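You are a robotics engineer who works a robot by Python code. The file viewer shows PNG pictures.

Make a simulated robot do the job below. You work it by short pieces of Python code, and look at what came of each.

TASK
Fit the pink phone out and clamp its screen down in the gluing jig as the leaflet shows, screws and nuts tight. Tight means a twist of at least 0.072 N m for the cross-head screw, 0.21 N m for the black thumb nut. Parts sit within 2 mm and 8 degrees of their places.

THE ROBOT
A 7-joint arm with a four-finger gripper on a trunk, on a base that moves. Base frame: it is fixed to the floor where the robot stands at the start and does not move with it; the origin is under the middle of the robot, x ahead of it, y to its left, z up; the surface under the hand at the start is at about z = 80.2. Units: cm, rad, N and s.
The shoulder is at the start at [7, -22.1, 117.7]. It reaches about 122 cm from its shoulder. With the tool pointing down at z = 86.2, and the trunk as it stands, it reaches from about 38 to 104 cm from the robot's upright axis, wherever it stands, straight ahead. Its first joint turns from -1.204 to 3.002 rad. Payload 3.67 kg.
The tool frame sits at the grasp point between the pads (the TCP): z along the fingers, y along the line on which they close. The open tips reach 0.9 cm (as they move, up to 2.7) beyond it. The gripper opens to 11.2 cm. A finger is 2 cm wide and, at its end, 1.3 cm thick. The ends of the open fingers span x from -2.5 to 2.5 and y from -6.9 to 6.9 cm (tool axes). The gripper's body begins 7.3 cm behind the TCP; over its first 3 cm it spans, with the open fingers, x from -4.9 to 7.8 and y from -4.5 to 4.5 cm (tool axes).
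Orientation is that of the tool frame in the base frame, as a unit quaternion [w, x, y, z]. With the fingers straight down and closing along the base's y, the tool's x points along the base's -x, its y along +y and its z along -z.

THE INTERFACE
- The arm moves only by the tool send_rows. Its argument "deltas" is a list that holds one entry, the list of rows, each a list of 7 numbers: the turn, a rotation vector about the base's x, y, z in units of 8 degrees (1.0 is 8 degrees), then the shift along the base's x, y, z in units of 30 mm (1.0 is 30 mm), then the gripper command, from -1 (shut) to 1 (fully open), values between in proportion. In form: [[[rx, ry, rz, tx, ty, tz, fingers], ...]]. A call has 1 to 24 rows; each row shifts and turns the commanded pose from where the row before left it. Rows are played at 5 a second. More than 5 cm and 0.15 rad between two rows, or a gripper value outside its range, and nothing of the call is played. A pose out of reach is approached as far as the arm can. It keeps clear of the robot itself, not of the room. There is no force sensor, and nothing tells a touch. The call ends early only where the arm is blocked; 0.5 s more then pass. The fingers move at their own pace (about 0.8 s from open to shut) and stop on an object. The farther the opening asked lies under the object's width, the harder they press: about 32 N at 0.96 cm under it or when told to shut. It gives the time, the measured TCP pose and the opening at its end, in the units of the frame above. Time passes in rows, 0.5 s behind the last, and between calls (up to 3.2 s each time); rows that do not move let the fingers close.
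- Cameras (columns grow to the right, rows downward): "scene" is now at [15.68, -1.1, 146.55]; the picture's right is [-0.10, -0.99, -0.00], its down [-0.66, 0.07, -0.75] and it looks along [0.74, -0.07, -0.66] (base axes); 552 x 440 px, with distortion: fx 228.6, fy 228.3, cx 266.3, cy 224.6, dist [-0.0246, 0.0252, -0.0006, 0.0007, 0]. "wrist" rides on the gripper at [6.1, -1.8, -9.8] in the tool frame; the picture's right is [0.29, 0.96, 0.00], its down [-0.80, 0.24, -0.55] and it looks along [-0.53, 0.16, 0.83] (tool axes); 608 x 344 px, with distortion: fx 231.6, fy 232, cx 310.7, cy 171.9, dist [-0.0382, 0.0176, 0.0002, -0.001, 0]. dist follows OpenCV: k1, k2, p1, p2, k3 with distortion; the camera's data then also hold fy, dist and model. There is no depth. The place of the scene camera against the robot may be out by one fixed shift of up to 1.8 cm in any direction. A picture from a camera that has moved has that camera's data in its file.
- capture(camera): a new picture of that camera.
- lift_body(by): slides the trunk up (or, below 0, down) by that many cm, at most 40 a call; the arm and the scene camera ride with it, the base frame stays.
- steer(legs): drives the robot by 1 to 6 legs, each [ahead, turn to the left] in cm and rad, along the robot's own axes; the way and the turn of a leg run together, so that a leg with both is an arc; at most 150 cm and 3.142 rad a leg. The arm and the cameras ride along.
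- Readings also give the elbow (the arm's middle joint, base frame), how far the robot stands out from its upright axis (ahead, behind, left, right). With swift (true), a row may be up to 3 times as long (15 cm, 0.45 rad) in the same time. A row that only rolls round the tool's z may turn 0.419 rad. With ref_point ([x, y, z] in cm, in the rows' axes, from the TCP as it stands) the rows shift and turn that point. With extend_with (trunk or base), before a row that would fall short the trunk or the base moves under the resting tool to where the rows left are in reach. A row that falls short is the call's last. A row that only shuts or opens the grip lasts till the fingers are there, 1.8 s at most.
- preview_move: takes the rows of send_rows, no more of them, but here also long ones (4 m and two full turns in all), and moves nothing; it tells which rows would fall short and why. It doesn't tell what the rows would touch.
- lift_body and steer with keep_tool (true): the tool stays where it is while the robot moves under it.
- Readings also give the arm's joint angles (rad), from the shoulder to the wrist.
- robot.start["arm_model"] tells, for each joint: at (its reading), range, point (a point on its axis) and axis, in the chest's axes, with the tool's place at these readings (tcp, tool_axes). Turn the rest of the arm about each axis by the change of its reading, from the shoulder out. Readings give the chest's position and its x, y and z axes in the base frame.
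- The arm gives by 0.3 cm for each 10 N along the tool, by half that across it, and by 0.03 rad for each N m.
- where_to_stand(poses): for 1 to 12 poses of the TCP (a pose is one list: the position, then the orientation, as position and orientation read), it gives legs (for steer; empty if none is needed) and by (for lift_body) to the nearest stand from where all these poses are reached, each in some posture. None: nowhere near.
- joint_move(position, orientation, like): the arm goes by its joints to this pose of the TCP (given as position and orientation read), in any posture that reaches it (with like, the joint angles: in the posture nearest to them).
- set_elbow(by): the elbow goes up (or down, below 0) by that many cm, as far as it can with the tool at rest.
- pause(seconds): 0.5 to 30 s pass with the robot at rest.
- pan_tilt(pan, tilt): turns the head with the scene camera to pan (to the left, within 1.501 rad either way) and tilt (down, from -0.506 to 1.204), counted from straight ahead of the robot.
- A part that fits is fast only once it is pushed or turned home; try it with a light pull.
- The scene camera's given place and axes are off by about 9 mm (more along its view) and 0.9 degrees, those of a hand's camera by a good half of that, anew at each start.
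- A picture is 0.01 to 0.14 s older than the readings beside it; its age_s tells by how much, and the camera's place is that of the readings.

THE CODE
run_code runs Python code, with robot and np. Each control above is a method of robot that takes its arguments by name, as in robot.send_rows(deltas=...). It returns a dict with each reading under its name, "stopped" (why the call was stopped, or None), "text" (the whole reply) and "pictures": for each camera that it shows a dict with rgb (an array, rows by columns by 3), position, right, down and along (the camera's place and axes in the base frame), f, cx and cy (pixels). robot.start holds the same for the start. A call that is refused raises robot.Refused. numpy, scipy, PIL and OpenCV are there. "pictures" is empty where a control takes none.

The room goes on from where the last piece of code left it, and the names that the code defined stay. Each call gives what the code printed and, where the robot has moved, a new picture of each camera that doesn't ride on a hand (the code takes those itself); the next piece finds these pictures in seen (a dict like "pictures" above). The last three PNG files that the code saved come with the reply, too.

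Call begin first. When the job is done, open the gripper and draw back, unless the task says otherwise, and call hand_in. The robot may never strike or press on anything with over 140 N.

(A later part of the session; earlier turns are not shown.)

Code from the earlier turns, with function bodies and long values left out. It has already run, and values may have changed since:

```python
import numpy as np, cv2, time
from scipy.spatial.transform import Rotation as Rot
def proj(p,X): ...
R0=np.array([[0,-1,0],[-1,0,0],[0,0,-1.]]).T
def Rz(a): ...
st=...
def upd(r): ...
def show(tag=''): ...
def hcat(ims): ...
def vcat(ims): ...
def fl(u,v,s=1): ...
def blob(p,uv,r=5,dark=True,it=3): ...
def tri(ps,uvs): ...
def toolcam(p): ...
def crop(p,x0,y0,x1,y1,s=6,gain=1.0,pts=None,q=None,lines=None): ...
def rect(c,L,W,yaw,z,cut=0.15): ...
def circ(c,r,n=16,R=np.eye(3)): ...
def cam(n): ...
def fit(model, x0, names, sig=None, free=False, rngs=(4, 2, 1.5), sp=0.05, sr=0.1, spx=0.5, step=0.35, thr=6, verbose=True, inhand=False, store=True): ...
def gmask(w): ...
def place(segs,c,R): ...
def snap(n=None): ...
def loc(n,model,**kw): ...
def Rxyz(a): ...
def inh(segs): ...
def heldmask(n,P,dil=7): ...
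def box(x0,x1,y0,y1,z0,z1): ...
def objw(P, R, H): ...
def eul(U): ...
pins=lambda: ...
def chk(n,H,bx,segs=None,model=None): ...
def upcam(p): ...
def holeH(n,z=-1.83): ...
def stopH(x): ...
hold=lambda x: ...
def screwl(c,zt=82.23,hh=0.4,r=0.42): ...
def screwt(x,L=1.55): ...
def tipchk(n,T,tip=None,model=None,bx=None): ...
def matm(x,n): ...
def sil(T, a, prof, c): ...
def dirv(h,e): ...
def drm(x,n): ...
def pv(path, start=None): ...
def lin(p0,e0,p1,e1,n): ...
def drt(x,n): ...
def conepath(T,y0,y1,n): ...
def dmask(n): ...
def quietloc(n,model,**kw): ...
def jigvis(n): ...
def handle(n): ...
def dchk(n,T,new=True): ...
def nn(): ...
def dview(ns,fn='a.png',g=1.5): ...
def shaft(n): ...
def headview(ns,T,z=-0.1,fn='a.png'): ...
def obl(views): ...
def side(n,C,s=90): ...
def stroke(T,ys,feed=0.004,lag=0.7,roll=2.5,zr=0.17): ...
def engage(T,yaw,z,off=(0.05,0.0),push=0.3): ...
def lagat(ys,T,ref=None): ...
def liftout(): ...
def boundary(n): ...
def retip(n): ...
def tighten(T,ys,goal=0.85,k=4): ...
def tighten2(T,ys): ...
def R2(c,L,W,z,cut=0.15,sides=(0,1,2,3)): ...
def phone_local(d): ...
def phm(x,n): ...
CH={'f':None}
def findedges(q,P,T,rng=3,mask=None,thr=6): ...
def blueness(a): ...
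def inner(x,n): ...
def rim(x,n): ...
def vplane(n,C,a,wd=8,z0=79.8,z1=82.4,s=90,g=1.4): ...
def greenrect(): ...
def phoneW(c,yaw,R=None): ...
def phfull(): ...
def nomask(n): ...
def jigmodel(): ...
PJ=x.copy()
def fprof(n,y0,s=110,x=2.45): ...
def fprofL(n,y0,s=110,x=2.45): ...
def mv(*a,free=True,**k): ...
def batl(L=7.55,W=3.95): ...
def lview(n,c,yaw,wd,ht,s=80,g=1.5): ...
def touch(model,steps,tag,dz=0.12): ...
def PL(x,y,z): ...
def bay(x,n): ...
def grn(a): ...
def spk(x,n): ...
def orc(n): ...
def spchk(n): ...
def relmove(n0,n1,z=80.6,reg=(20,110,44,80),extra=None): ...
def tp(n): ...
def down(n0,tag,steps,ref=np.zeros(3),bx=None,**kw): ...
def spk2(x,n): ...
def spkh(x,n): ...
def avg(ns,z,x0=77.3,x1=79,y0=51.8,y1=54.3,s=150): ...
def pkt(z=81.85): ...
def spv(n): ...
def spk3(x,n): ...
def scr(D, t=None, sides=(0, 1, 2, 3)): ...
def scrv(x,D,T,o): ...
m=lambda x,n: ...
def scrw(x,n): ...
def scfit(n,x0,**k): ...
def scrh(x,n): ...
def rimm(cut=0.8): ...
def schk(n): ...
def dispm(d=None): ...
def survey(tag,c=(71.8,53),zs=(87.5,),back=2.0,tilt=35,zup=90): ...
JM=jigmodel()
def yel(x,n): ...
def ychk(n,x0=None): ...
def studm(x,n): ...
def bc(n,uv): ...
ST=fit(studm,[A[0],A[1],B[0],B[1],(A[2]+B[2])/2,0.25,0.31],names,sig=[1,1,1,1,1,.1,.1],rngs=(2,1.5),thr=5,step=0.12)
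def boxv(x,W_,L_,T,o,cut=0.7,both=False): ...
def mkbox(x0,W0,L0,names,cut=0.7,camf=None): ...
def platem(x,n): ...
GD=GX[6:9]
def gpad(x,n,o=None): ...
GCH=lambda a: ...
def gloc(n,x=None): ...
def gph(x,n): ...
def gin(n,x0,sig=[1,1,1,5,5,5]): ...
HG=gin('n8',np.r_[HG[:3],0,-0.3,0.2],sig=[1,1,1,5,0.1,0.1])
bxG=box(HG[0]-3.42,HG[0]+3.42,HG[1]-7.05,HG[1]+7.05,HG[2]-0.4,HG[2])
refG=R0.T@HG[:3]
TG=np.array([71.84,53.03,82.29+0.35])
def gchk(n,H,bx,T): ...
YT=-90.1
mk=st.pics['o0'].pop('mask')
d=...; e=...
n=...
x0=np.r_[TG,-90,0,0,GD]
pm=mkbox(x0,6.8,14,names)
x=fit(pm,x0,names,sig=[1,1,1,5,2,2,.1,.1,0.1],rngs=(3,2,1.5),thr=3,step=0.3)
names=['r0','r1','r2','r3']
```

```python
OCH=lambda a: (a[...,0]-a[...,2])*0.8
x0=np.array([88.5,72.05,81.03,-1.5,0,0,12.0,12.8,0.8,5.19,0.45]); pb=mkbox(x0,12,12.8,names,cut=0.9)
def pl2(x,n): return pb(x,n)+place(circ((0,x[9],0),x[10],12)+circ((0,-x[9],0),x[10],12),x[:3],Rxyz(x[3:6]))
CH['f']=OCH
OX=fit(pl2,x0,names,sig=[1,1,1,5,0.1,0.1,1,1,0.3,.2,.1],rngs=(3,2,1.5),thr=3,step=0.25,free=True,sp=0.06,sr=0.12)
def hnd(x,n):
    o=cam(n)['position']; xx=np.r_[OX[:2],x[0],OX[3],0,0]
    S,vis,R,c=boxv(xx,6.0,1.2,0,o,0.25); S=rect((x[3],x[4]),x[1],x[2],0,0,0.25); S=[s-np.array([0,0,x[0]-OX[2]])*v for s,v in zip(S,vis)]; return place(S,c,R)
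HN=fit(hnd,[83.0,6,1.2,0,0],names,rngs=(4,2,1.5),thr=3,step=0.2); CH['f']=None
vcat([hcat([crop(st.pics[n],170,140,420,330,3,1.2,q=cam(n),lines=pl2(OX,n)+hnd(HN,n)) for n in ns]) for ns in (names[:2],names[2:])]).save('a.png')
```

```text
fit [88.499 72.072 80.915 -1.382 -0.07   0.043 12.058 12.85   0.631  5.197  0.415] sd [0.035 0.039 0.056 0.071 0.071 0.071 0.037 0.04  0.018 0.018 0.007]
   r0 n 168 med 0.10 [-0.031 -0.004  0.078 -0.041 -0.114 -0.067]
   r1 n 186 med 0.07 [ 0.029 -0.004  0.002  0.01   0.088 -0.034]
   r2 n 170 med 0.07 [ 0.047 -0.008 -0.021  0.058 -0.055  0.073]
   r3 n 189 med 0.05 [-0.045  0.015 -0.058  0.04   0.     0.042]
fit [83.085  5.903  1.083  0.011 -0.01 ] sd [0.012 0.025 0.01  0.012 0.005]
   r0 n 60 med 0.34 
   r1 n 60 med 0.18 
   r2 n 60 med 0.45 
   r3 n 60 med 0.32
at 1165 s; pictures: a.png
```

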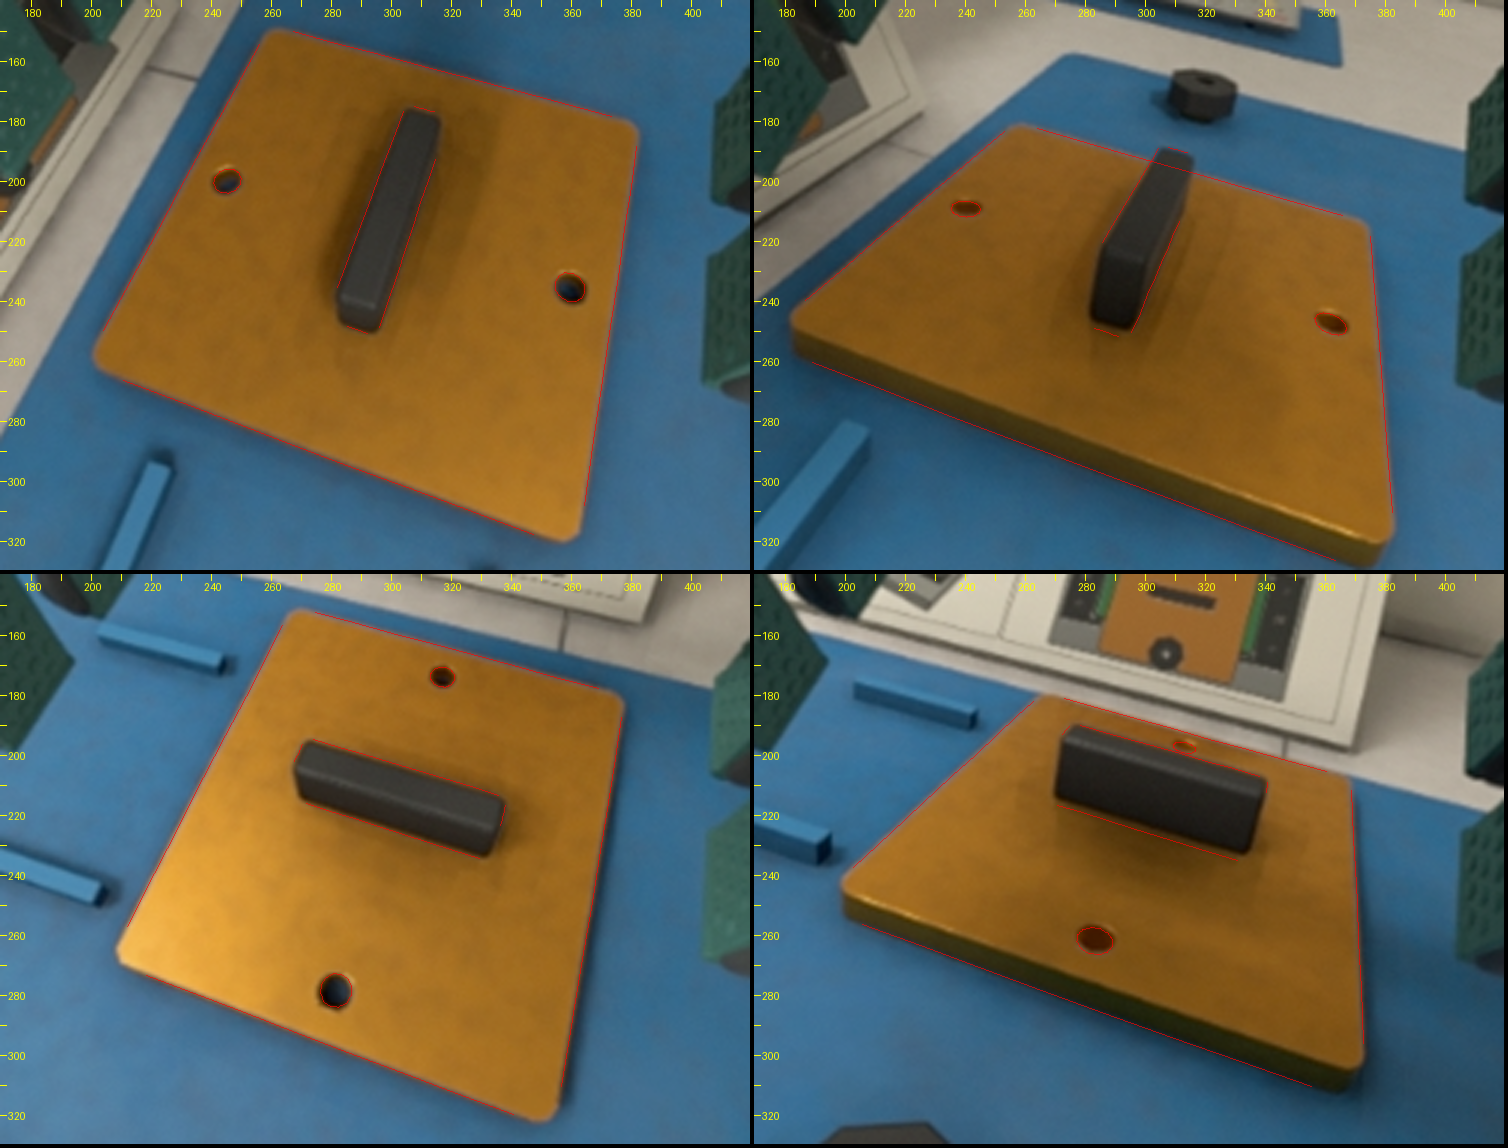

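```python
OC=np.r_[OX[:3],OX[3],0,0]; OD=OX[6:].copy()
def oplate(x,o):
    S,vis,R,c=boxv(x,OD[0],OD[1],0,o,0.9); S=[s-np.array([0,0,OD[2]])*v for s,v in zip(S,vis)]
    return place(S+circ((0,OD[3],0),OD[4],12)+circ((0,-OD[3],0),OD[4],12),c,R)
def oloc(n):
    CH['f']=OCH
    try: return loc(n,oplate(OC,cam(n)['position']),rngs=(3,2,1.5),thr=3,step=0.25)
    finally: CH['f']=None
mv((OC[0],OC[1],89),yaw=-90+OC[3],w=2.6,q=True)
mv((OC[0],OC[1],86.3),hold=2,q=True); snap('s0'); P,R=oloc('s0')
T=np.r_[OC[:2],83.98]
mv(d=T-P,v=0.8,hold=2,free=False,q=True); snap('s1'); P,R=oloc('s1'); print(P-T)
crop(st.pics['s1'],100,60,500,344,3,1.3,q=cam('s1'),lines=oplate(OC,cam('s1')['position'])).save('a.png')
```

```text
s0 n 102 med 0.05 [-0.042  0.008  0.037 -0.06  -0.106  0.101]
s0 true [88.467 72.    86.351] [-91.42   0.14  -0.38] true-cmd [-0.029 -0.042  0.051]
   s1 n 99 med 0.06 [-0.103  0.054 -0.02  -0.063 -0.079  0.069]
s1 true [88.419 72.109 83.978] [-91.41   0.17  -0.4 ] true-cmd [-0.109 -0.005  0.049]
[-0.08   0.037 -0.002]
at 1171 s; pictures: scene, a.png
```

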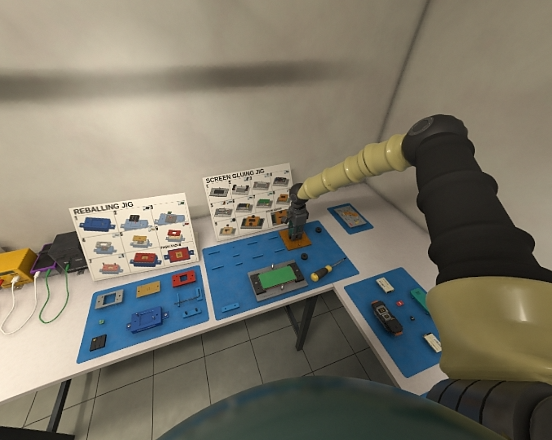

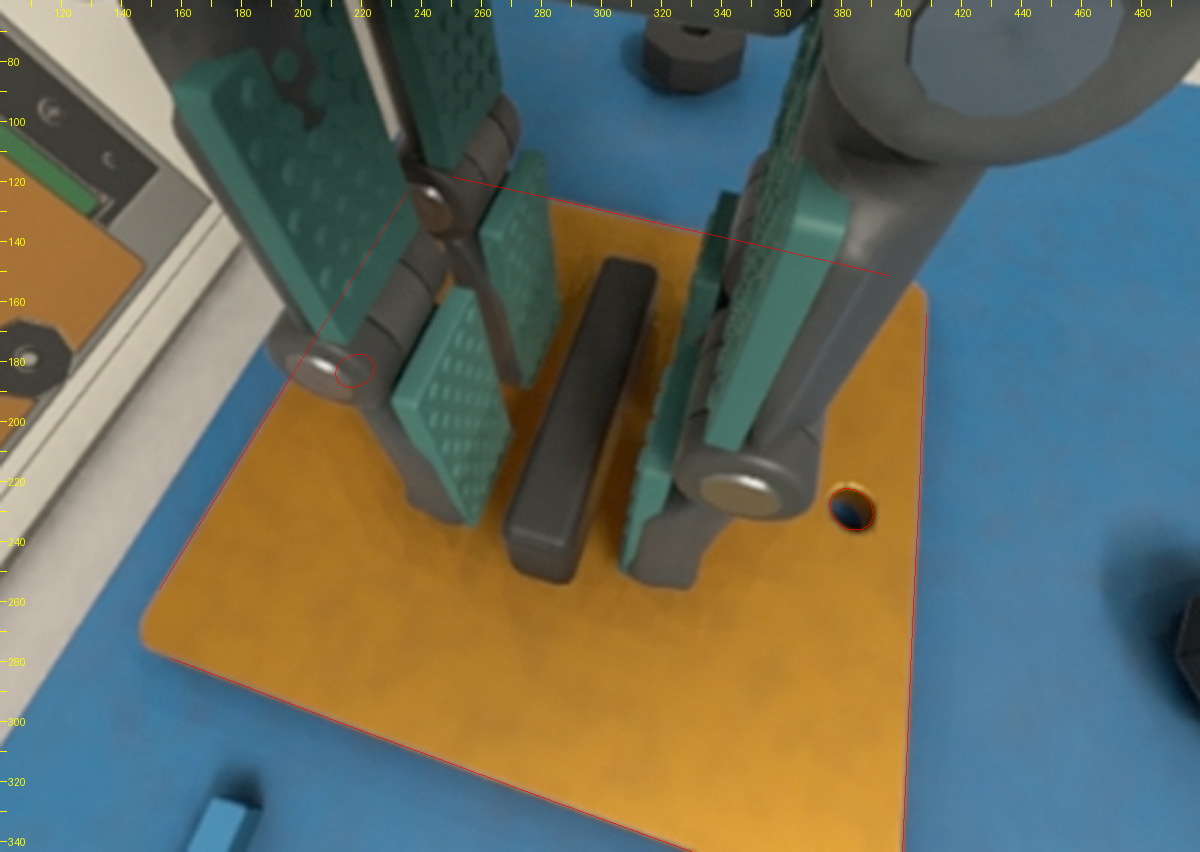

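```python
mv(d=Rz(OC[3])@np.array([0.98,-0.03,0]),v=0.5,hold=1,free=False,q=True)
mv(w=1.4,hold=2,free=False,q=True); mv(w=0.2,hold=4,free=False); snap('s2'); P,R=oloc('s2')
U=R@R0.T; H0=np.r_[U.T@(OC[:3]-P),Rot.from_matrix(U.T@Rxyz(OC[3:])).as_euler('ZXY',degrees=True)]; print(H0)
mv(d=(0,0,0.4),v=0.2,hold=1,free=False,q=True); mv(d=(0,0,1.2),v=0.5,hold=3,free=False); snap('s3')
def oph(x,n): return place(oplate(x,upcam(st.pics[n])['position']),(0,0,0),R0.T)
def oin(ns,x0,sig=[1,1,1,5,5,5]):
    CH['f']=OCH
    try: return fit(oph,x0,ns,sig=sig,inhand=True,rngs=(3,2,1.5),thr=3,step=0.25)
    finally: CH['f']=None
oin(['s2'],H0); HO=oin(['s3'],H0)
crop(st.pics['s3'],100,60,500,344,3,1.3,q=toolcam(st.pics['s3']),lines=oph(HO,'s3')).save('a.png')
```

```text
p [89.464 72.08  84.09 ] err [-0.043  0.019  0.161] ypr [-91.4   0.3  -0.4] rerr [-0.37 -0.3  -0.02] w 1.2 j [ 1.8   0.68  0.58  1.4   2.    0.81 -1.09] t 1173.9 
   s2 n 92 med 0.06 [-0.045 -0.015 -0.027 -0.031 -0.032  0.011]
s2 true [89.426 72.042 83.957] [-91.39   0.31  -0.46] true-cmd [-0.081 -0.019  0.028]
[-0.032 -0.944 -3.036 90.007  0.459  0.311]
 p [89.565 72.061 85.6  ] err [0.058 0.    0.071] ypr [-91.7   0.5  -0.4] rerr [-0.43 -0.45 -0.27] w 1.2 j [ 1.83  0.69  0.57  1.42  2.    0.83 -1.08] t 1176.2 
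fit [-0.021 -0.941 -3.043 90.027  0.68   0.344] sd [0.018 0.006 0.012 0.084 0.366 0.162]
   s2 n 92 med 0.05 
fit [-0.005 -0.945 -3.071 89.961  0.763  0.309] sd [0.018 0.006 0.012 0.085 0.372 0.172]
   s3 n 91 med 0.07
at 1176 s; pictures: scene, a.png
```

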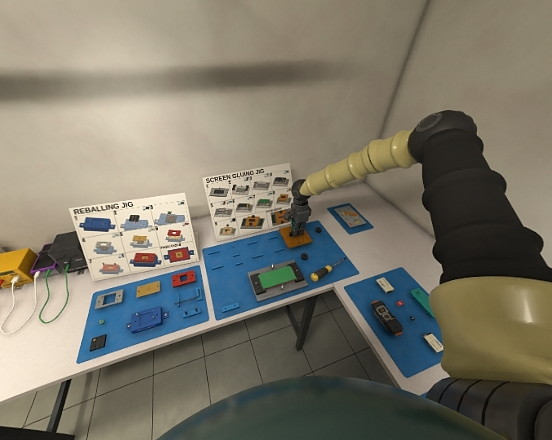

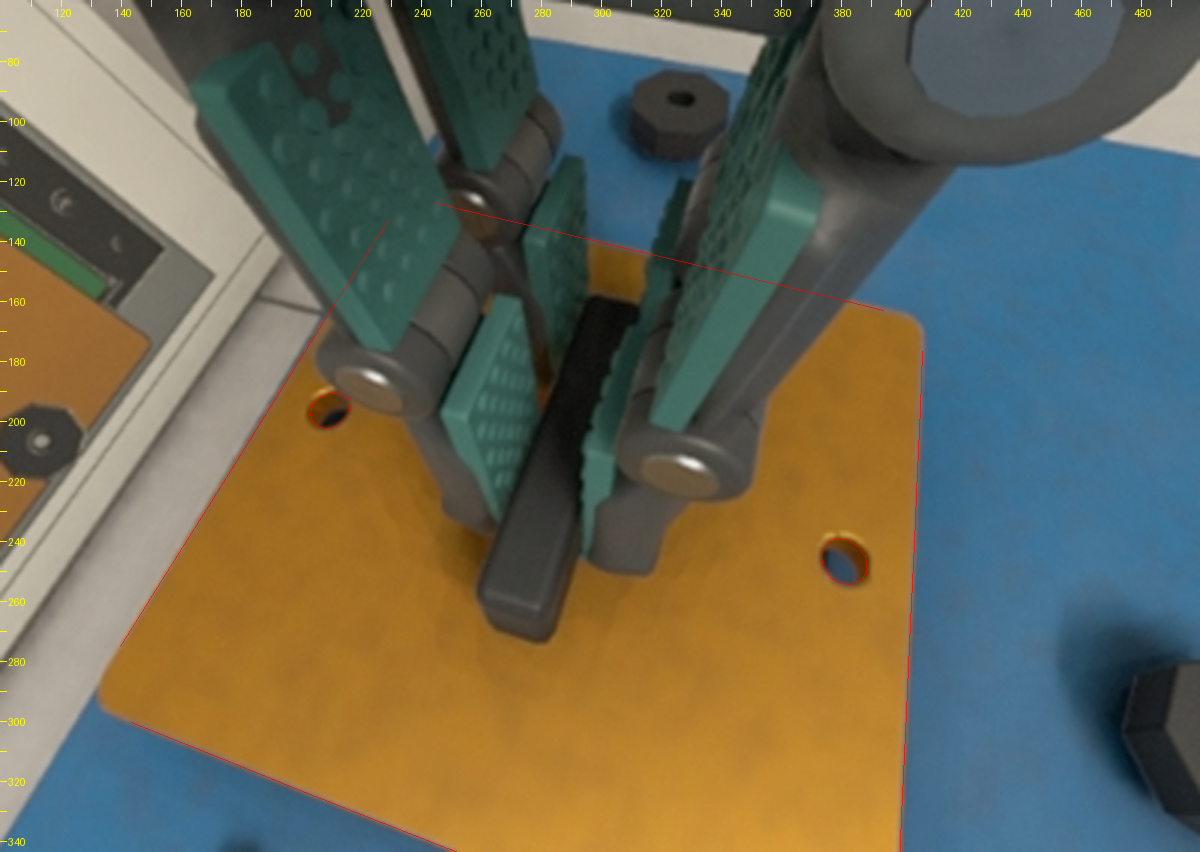

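```python
HO=oin(['s3'],H0,sig=[1,1,0.03,5,0.1,0.1])
HO2=np.r_[HO[:3],Rot.from_matrix(Rxyz(HO[3:])@Rz(-90)).as_euler('ZXY',degrees=True)]; print(HO2)
bxO=box(HO[0]-6.45,HO[0]+6.45,HO[1]-6.05,HO[1]+6.05,HO[2]-0.7,HO[2]+0.1); refO=R0.T@HO[:3]
TO=np.array([(ST[0]+ST[2])/2,(ST[1]+ST[3])/2,82.69+0.8-0.09]); YT=-90.05
mv(d=(0,0,5.5),v=1.2,q=True)
mv(TO+[0,0,5.0],yaw=-90,tilt=0,roll=0,ref=refO,v=1.5,hold=2,q=True); d,e=gchk('t0',HO2,bxO,TO)
mv(d=np.r_[-d[:2],2.6-d[2]],yaw=st.e[0]-e[0]*0.8,tilt=st.e[1]-e[1]*0.8,roll=st.e[2]-e[2]*0.8,ref=refO,v=0.8,hold=2,free=False,q=True); d,e=gchk('t1',HO2,bxO,TO)
crop(st.pics['t1'],100,60,500,344,4,1.3,q=cam('t1'),lines=JM+studm(ST,'t1')).save('a.png')
```

```text
fit [-0.021 -0.946 -3.061 89.948  0.468  0.306] sd [0.006 0.005 0.008 0.074 0.097 0.085]
   s3 n 92 med 0.10 
[-0.021 -0.946 -3.061 -0.049 -0.306  0.468]
t0 true [72.769 53.131 91.432] [-90.16   0.17  -0.1 ] true-cmd [-0.009  0.09  -0.007]
   rel [-0.017  0.112  4.968] [-0.16 -0.14  0.37] w 1.2
t1 true [72.82  52.949 89.027] [-89.82   0.56  -0.34] true-cmd [ 0.031  0.002 -0.045]
   rel [ 0.055 -0.088  2.557] [0.18 0.26 0.13] w 1.2
at 1183 s; pictures: scene, a.png
```

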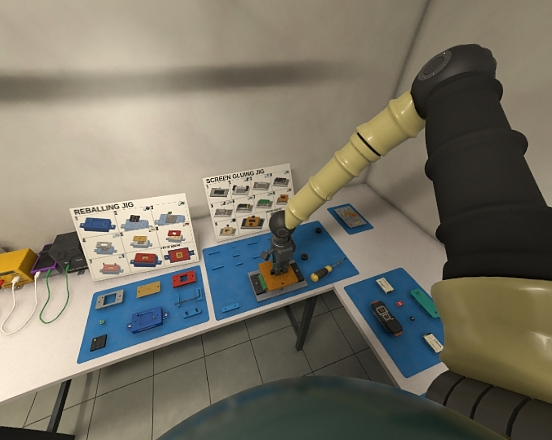

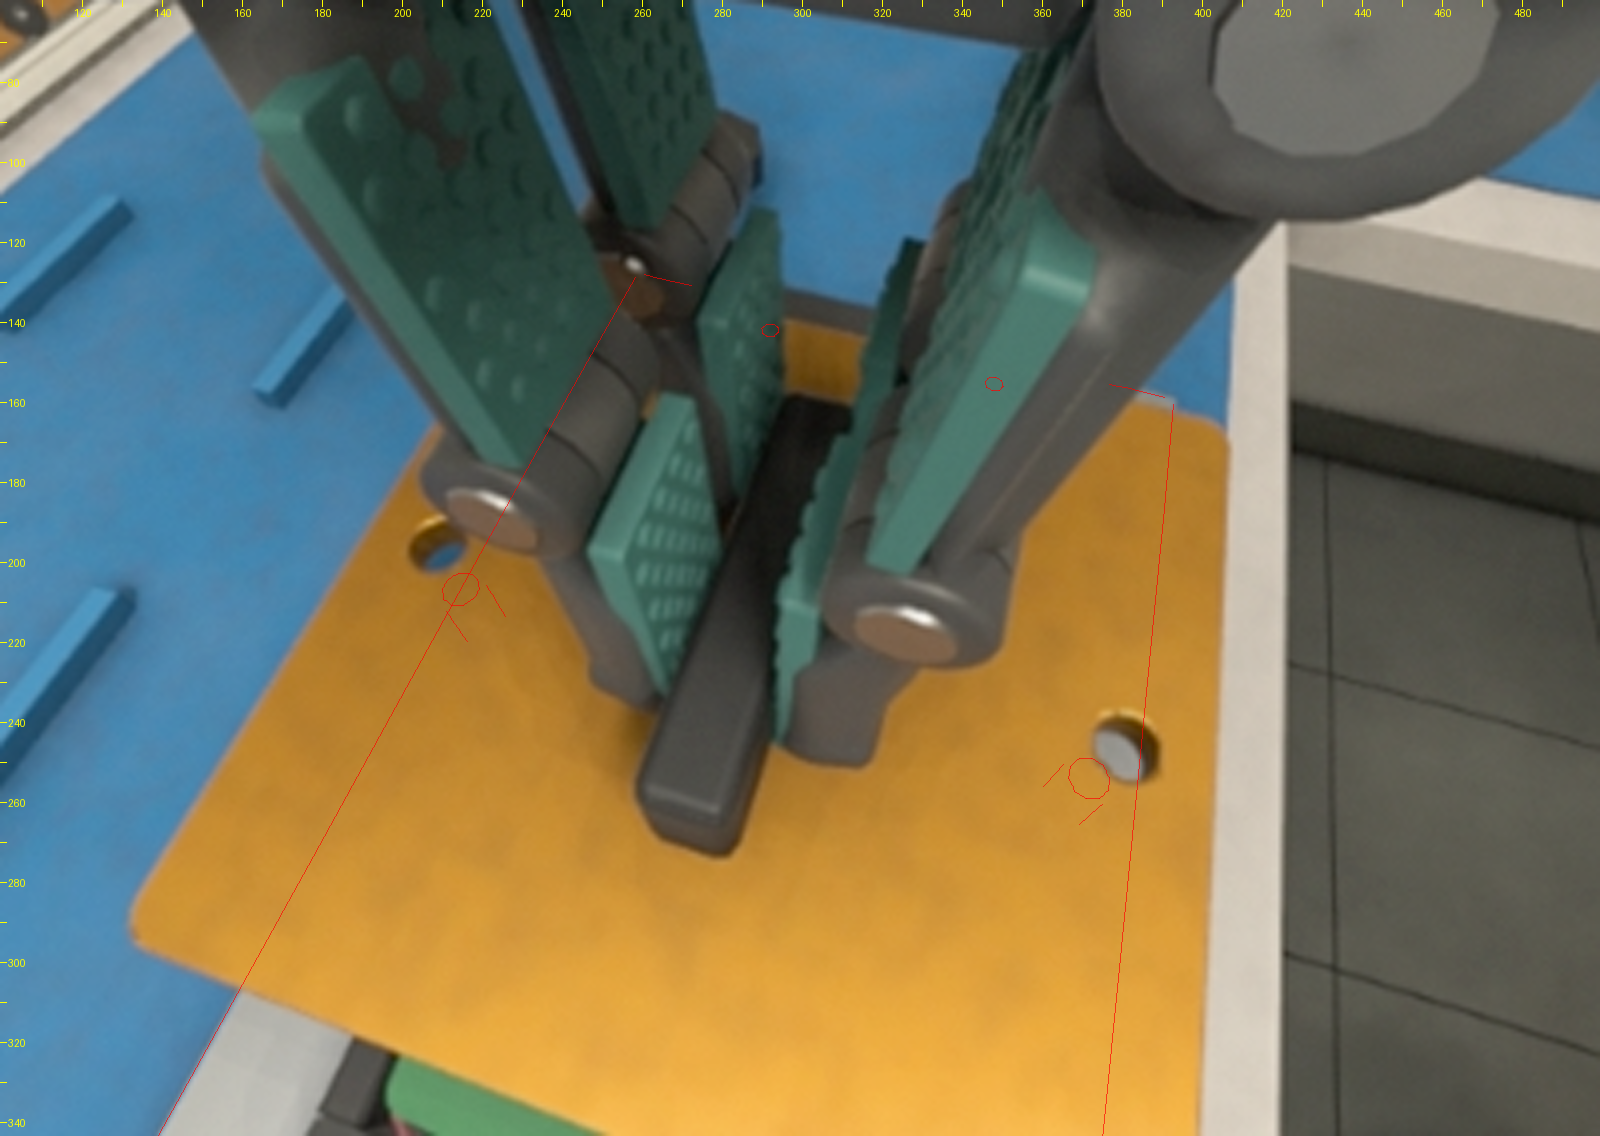

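```python
def railm(x,n,o=None):
    o=cam(n)['position'] if o is None else o; S=[]
    for k in range(len(x)//2-1 if False else 4):
        xx=np.r_[x[2*k],x[2*k+1],x[8],0,0,0]; L=x[9] if k<2 else x[10]
        s,vis,R,c=boxv(xx,L,x[11],0,o,0.08); S+=place(s,c,R)
    return S
r0=[67.95,67.3,67.95,75.75,78.0,67.2,78.0,75.6,81.03,5.4,5.4,0.55]
RL=fit(railm,r0,['q0','t0','t1'][:1]+['r2','r3','r0'],sig=[1]*8+[.1,1,1,.1],rngs=(6,3,1.5),thr=4,step=0.15)
hcat([crop(st.pics['q0'],260,150,420,220,5,1.2,q=cam('q0'),lines=railm(RL,'q0')),crop(st.pics['t1'],60,90,220,290,4,1.2,q=cam('t1'),lines=railm(RL,'t1'))]).save('a.png')
```

```text
fit [67.911 67.198 67.622 77.286 78.27  67.26  78.269 75.653 80.985  5.778  5.631  0.559] sd [0.069 0.006 0.061 0.058 0.409 0.006 0.409 0.008 0.007 0.121 0.816 0.006]
   q0 n 111 med 0.62 
   r2 n 166 med 0.14 
   r3 n 140 med 0.20 
   r0 n 36 med 0.43
at 1183 s; pictures: a.png
```

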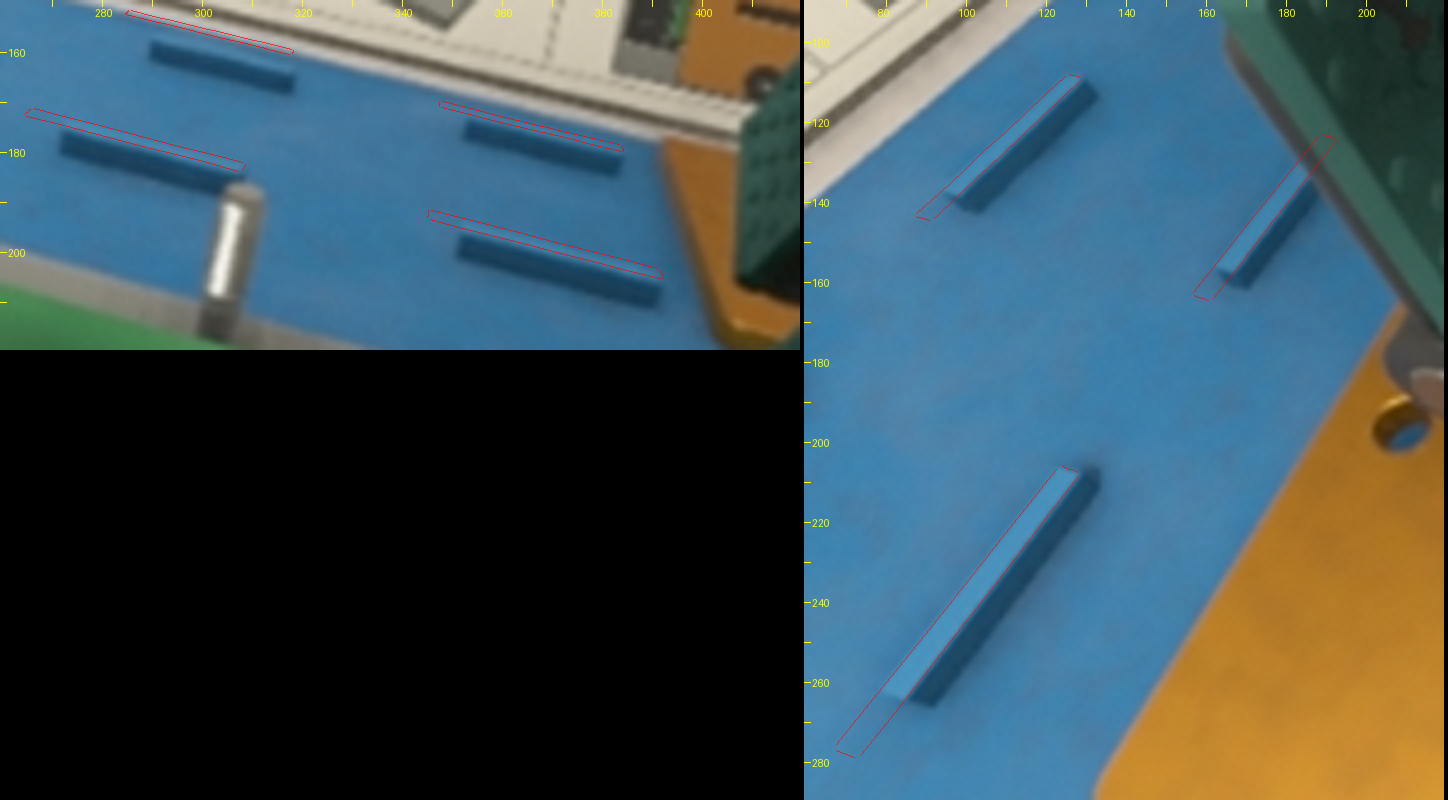

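```python
for i,z in enumerate([2.1,1.85,1.65]):
    g=0.6
    mv(d=np.r_[-g*d[:2],z-d[2]],tilt=st.e[1]-0.4*e[1],roll=st.e[2]-0.4*e[2],ref=refO,v=0.3,hold=2,free=False,q=True); n='t%d'%(i+2); d,e=gchk(n,HO2,bxO,TO)
vcat([hcat([crop(st.pics[n],190,180,230,215,9,1.3,q=cam(n),lines=studm(ST,n)[:10]*0) for n in ('t2','t3','t4')]),hcat([crop(st.pics[n],360,228,400,263,9,1.3) for n in ('t2','t3','t4')])]).save('a.png')
```

```text
t2 true [72.776 53.018 88.64 ] [-89.84   0.47  -0.3 ] true-cmd [0.015 0.016 0.026]
   rel [ 0.006 -0.017  2.171] [0.16 0.16 0.17] w 1.2
t3 true [72.752 53.009 88.331] [-89.9    0.43  -0.68] true-cmd [-0.009 -0.008  0.04 ]
   rel [-0.02  -0.046  1.863] [ 0.1   0.12 -0.21] w 1.2
t4 true [72.758 53.061 88.12 ] [-89.82   0.37  -0.75] true-cmd [-0.018  0.022  0.042]
   rel [-0.017  0.002  1.653] [ 0.17  0.07 -0.28] w 1.2
at 1186 s; pictures: scene, a.png
```

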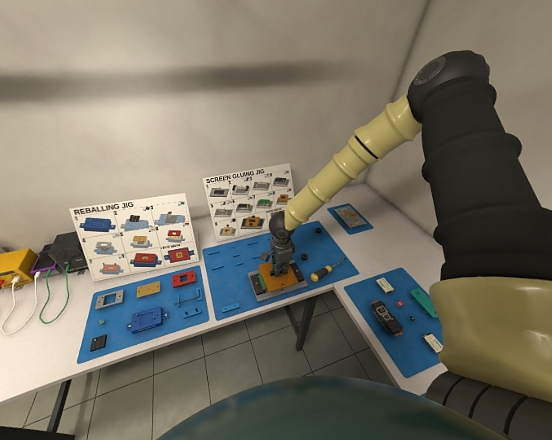

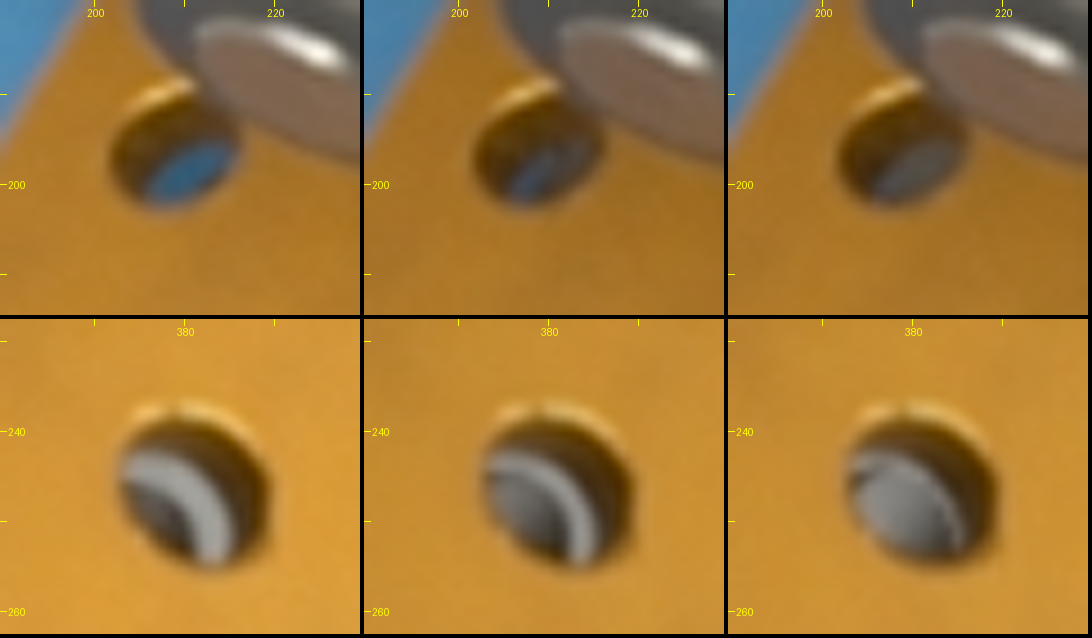

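```python
for i,dz in enumerate([0.25,0.35,0.4,0.35,0.2,0.12,0.1]):
    mv(d=(0,0,-dz),roll=st.e[2]+(0.15 if i==0 else 0),ref=refO,v=0.2,hold=1,free=False,q=True); n='u%d'%i; d,e=gchk(n,HO2,bxO,TO)
    if tp(n)[0][2]-st.cp[2]>0.14: break
crop(st.pics[n],100,130,450,344,4,1.3).save('a.png')
```

```text
u0 true [72.738 53.022 87.778] [-89.92   0.11  -0.18] true-cmd [-0.038 -0.009 -0.049]
   rel [-0.051 -0.005  1.316] [ 0.08 -0.2   0.29] w 1.2
u1 true [72.727 53.022 87.489] [-89.98   0.14  -0.21] true-cmd [-0.048 -0.009  0.011]
   rel [-0.06  -0.006  1.025] [ 0.02 -0.16  0.26] w 1.2
u2 true [72.769 53.018 87.044] [-89.84   0.07  -0.28] true-cmd [-0.007 -0.013 -0.034]
   rel [-0.022 -0.016  0.582] [ 0.16 -0.24  0.19] w 1.2
u3 true [72.846 53.016 86.739] [-89.87   0.06  -0.23] true-cmd [ 0.07  -0.016  0.012]
   rel [ 0.055 -0.015  0.277] [ 0.13 -0.24  0.24] w 1.2
u4 true [72.794 52.971 86.58 ] [-89.89   0.04  -0.26] true-cmd [ 0.019 -0.06   0.052]
   rel [ 0.002 -0.061  0.118] [ 0.11 -0.27  0.2 ] w 1.2
u5 true [72.793 53.022 86.511] [-89.9    0.31  -0.37] true-cmd [ 0.017 -0.01   0.104]
   rel [ 0.015 -0.016  0.045] [0.1  0.01 0.1 ] w 1.2
u6 true [72.792 53.019 86.484] [-89.95   0.31  -0.33] true-cmd [ 0.016 -0.013  0.176]
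   rel [ 0.014 -0.016  0.018] [0.05 0.   0.14] w 1.2
at 1190 s; pictures: scene, a.png
```

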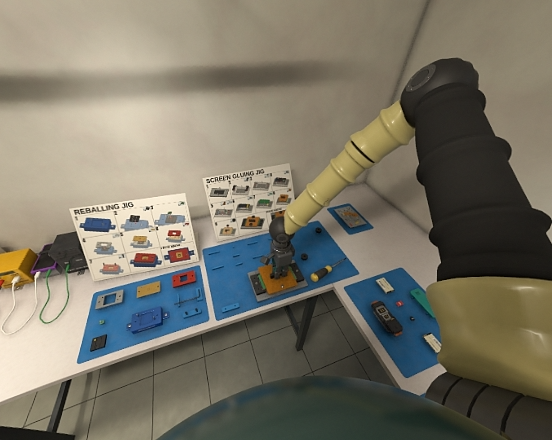

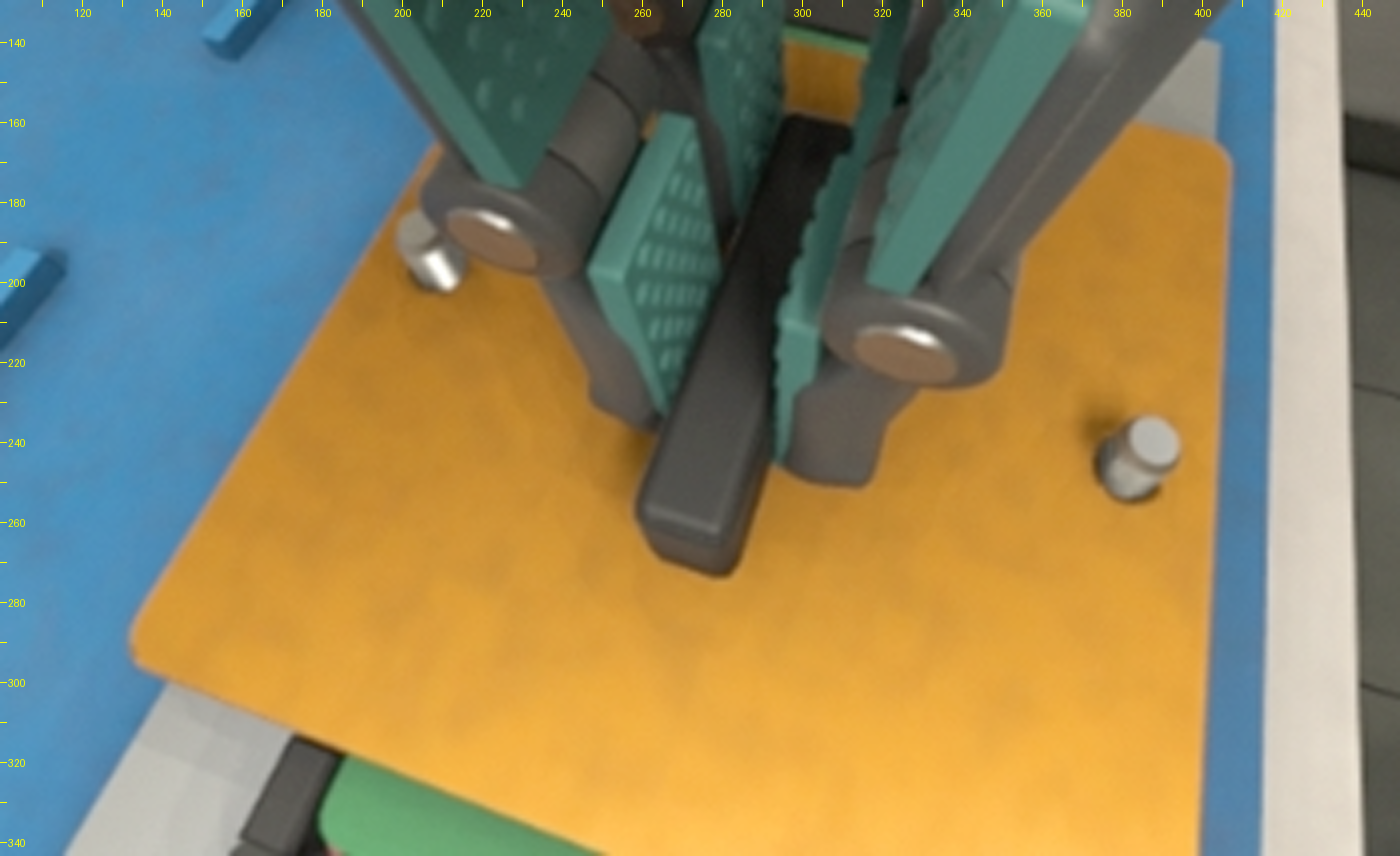

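```python
mv(d=(0,0,0.06),hold=1,free=False,q=True)
mv(w=2.6,hold=3,free=False,q=True); mv(d=(0,0,4.5),v=1.2,free=False,q=True); mv(w=11.2,tilt=0,roll=0,hold=1,q=True)
mv((66.5,53,89.5),tilt=35,hold=1,q=True); snap('v0')
mv((71,53,92),tilt=0,q=True); mv(yaw=0,q=True)
mv((71.8,51,92),hold=1,q=True); snap('v1')
mv((71.8,49.5,89.5),tilt=35,hold=1,q=True); snap('v2')
mv((75,53,93),tilt=0,q=True)
names=['v0','v1','v2']
bxP=box(65.8,77.9,46.6,59.5,82.7,83.5)
for n in names:
    m_=np.zeros((344,608),np.uint8); cv2.fillConvexPoly(m_,cv2.convexHull(np.round(proj(cam(n),bxP)).astype(np.int32)),1)
    st.pics[n]['mask']=gmask(11.2)|(cv2.dilate(m_,np.ones((5,5),np.uint8))>0); loc(n,JM,verbose=False); st.pics[n].pop('mask')
CH['f']=OCH
x0=np.r_[TO,0,0,0,OD[:3]]; pb=mkbox(x0,12,12.8,names,cut=0.9)
OP=fit(pb,x0,names,sig=[1,1,1,5,5,5,.02,.02,.02],rngs=(3,2,1.5),thr=3,step=0.25); CH['f']=None
mv((87.3,58,88),hold=1,q=True); snap('w0')
mv((87.3,57,86),tilt=35,hold=1,q=True); snap('w1')
mv((87.3,58.5,89),tilt=0,q=True); mv(yaw=-90,q=True)
mv((85,59.4,87.5),tilt=0,hold=1,q=True); snap('w2')
mv((85,59.4,88),tilt=25,hold=1,q=True); snap('w3')
mv((87,59.4,90),tilt=0,q=True)
hcat([crop(st.pics[n],140,120,450,344,2,1.3) for n in names]).save('a.png')
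ims=[]
for n in ['w0','w1','w2','w3']:
    u_,v_=(np.array([607,343])-proj(cam(n),[87.3,59.4,81])[0]).astype(int)
    ims.append(crop(st.pics[n],u_-38,v_-38,u_+38,v_+38,6,1.8))
hcat(ims).save('b.png')
```

```text
v0 true [66.397 53.095 89.351] [-90.    35.29  -0.24] true-cmd [-0.098  0.092 -0.139]
v1 true [71.86  51.031 91.928] [ 0.03  0.36 -0.17] true-cmd [ 0.049  0.028 -0.062]
v2 true [71.838 49.515 89.474] [-0.08 35.42 -0.24] true-cmd [ 0.046  0.021 -0.042]
fit [71.8   53.032 83.432  0.087 -0.017 -0.072 12.056 12.832  0.691] sd [0.004 0.005 0.006 0.044 0.055 0.059 0.008 0.011 0.014]
   v0 n 165 med 0.08 
   v1 n 145 med 0.18 
   v2 n 157 med 0.11
at 1219 s; pictures: scene, a.png, b.png
```

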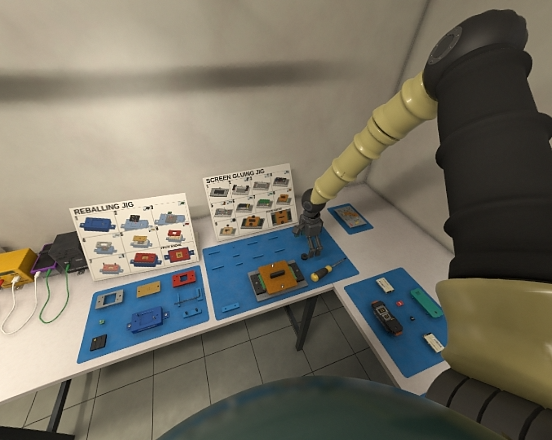

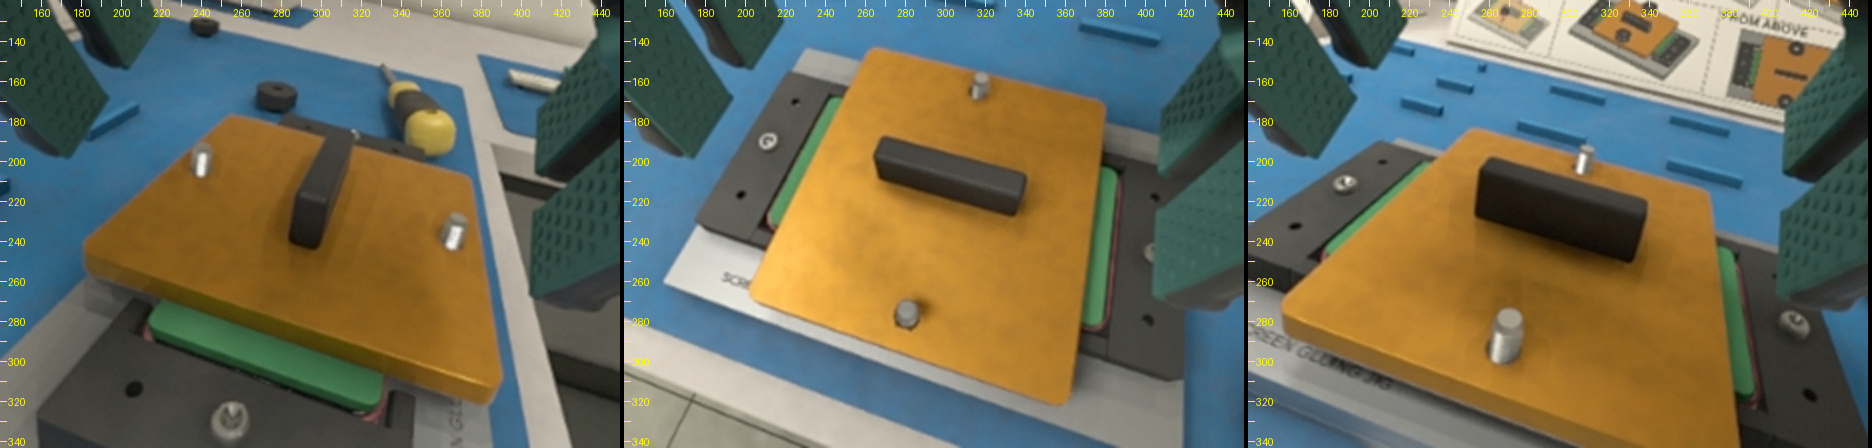

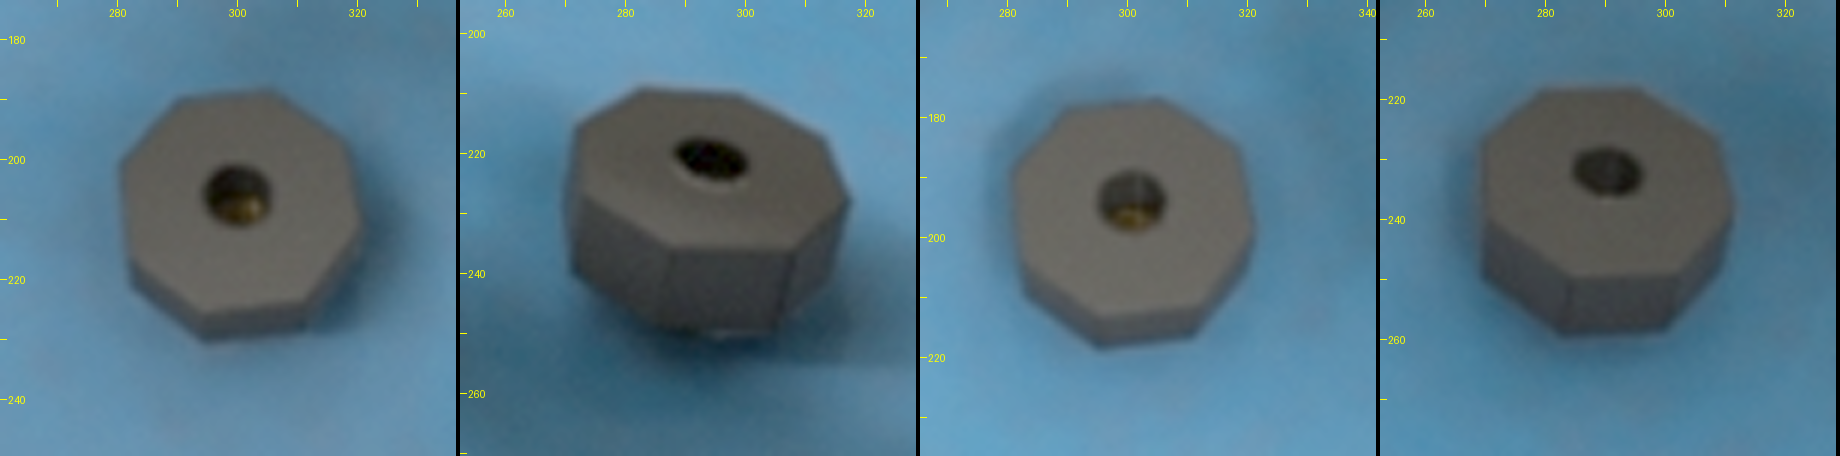

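```python
def octa(x,o,a,T,rh,cut=0.12,hole=True):
    # x: top centre + ypr ; a half across flats ; T height of the flats
    R=Rxyz(x[3:6]); c=np.array(x[:3]); ol=R.T@(o-c); h=a*np.tan(np.pi/8)-cut; S=[]
    for k in range(8):
        nv=np.array([np.cos(k*np.pi/4),np.sin(k*np.pi/4),0]); t=np.array([-nv[1],nv[0],0]); s=np.array([a*nv-h*t,a*nv+h*t])
        S.append(s-np.array([0,0,T])*(ol@nv>a))
    if hole: S+=circ((0,0,0),rh,12)
    return place(S,c,R)
names=['w0','w1','w2','w3']
uvs=[blob(st.pics[n],fl(*uv),r=7) for n,uv in zip(names,[(300,206),(294.5,221),(301,194),(290.5,232)])]
C=tri([cam(n) for n in names],uvs); print(C)
hcat([lview(n,C,0,5,5,80,1.8) for n in names]).save('a.png')
```

```text
[87.283 59.594 81.886]
at 1219 s; pictures: a.png
```

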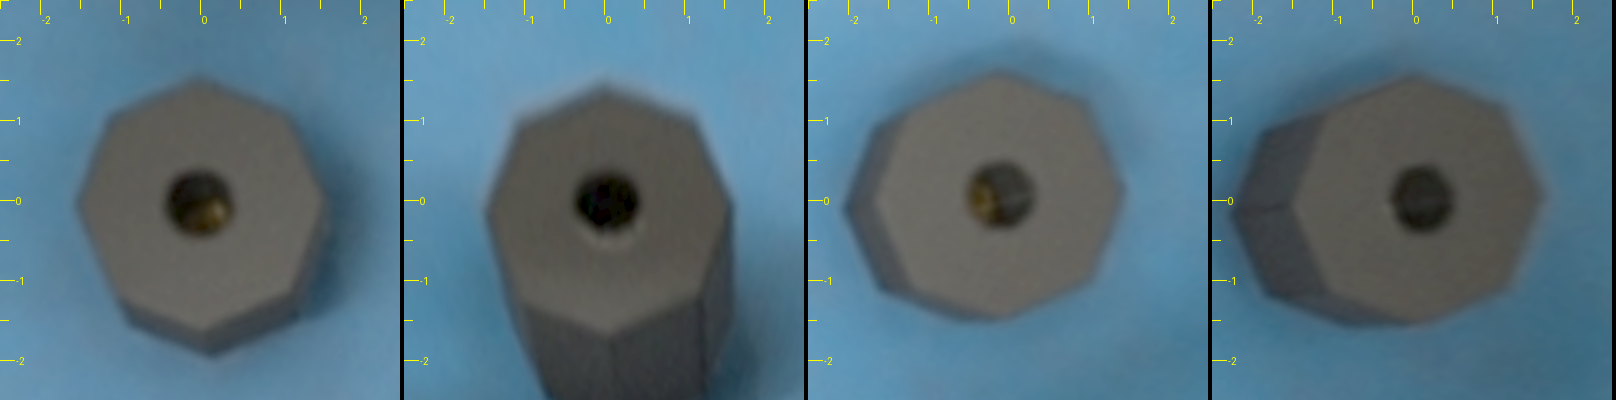

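```python
BCH=lambda a: a[...,2]*1.0
nm=lambda x,n: octa(x[:6],cam(n)['position'],x[6],x[7],x[8])
x=fit(nm,np.r_[C,23.5,0,0,1.43,1.3,0.42],names,sig=[1,1,1,10,.01,.01,.3,.5,.1],rngs=(3,2,1.5),thr=3,step=0.12,free=True,sp=0.07,sr=0.1)
NX=x.copy()
ims=[]
for n in names:
    u_,v_=(np.array([607,343])-proj(cam(n),[87.3,59.4,81])[0]).astype(int)
    ims.append(crop(st.pics[n],u_-38,v_-38,u_+38,v_+38,6,1.8,q=cam(n),lines=nm(x,n)+circ((x[0],x[1],80.23),0.8,16)))
hcat(ims).save('a.png')
```

```text
fit [87.302 59.609 81.861 23.674 -0.     0.     1.471  1.093  0.435] sd [0.041 0.045 0.069 0.631 0.01  0.01  0.009 0.021 0.007]
   w0 n 66 med 0.10 [ 0.022  0.048 -0.015  0.002 -0.004  0.002]
   w1 n 58 med 0.15 [-0.014 -0.008  0.05   0.015  0.012 -0.004]
   w2 n 68 med 0.08 [ 0.085 -0.053 -0.016 -0.012 -0.011 -0.004]
   w3 n 68 med 0.10 [-0.094  0.013 -0.018  0.006  0.008  0.002]
at 1219 s; pictures: a.png
```

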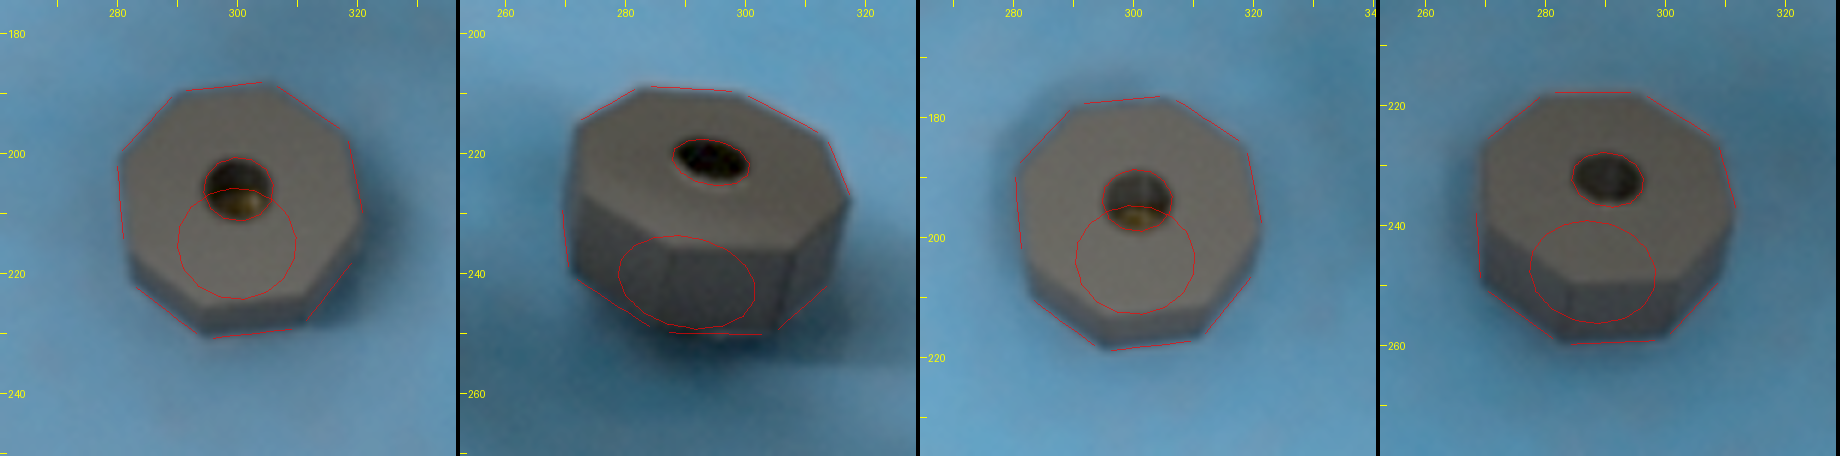

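```python
show(); print(st.r.get('elbow'), [ (k,j['range']) for k,j in enumerate(robot.start['arm_model']['joints'])] if 'joints' in robot.start['arm_model'] else robot.start['arm_model'])
r=upd(robot.set_elbow(by=-8)); show(); print(r['text'][:400])
```

```text
p [87.132 59.361 90.06 ] err [ 0.105 -0.031  0.048] ypr [-90.    0.5  -0.5] rerr [-0.52 -0.5   0.04] w 11.2 j [ 2.15  0.53  0.13  1.82  2.16  0.5  -1.03] t 1219.0 
[89.68, -51.69, 153.69] {'at': [2.18602, 0.27524, 1.13987, 1.85145, 2.10591, 1.21876, -1.79402], 'range': [[-1.15192, 2.96706], [-0.40143, 2.56563], [-2.56563, 2.56563], [0.03491, 2.51327], [-2.86234, 2.86234], [-2.00713, 2.00713], [-3.00197, 3.00197]], 'point': [[6.98, -13.59, 0.01], [6.98, -22.12, 0.01], [19.24, -26.36, 8.68], [49.46, -33.06, 28.18], [55.86, -19.06, 24.64], [62.64, 10.81, 13.38], [62.64, 10.81, 7.88]], 'axis': [[0.0, -1.0, 0.0002], [0.5773, -0.0002, -0.8165], [0.7858, -0.2717, 0.5556], [-0.4318, 0.4022, 0.8073], [0.2078, 0.9154, -0.3448], [-0.9752, 0.2214, -0.0002], [0.0002, 0.0, -1.0]], 'slides': [False, False, False, False, False, False, False], 'tcp': [62.65, 10.81, -8.77], 'tool_axes': [[-1.0, 0.0, -0.0002], [0.0, 1.0, 0.0], [0.0002, 0.0, -1.0]]}
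 p [87.138 59.369 90.04 ] err [ 0.112 -0.024  0.028] ypr [-90.    0.5  -0.5] rerr [-0.52 -0.5   0.04] w 11.2 j [ 2.05  0.82  0.45  1.82  1.77  0.8  -0.83] t 1220.6 
clock: 1220.6
position: [101.13, -29.84, 90.04]
orientation: [0.002, 0.428, 0.904, -0.006]
grip_width: 11.2
joint angles: [2.049, 0.819, 0.454, 1.824, 1.768, 0.796, -0.827]
elbow: [92.66, -63.23, 145.61]
trunk travel left (down, up): [-76.5, 7.5]
robot x, y, heading: [23.33, -43.36, 0.693]
stands out: [76.8, 28.0, 30.0, 68.9]
chest position: [23.31, -44.06, 131.65]
chest axes: [[0.7695, 0.6387, -0
at 1221 s; pictures: scene
```

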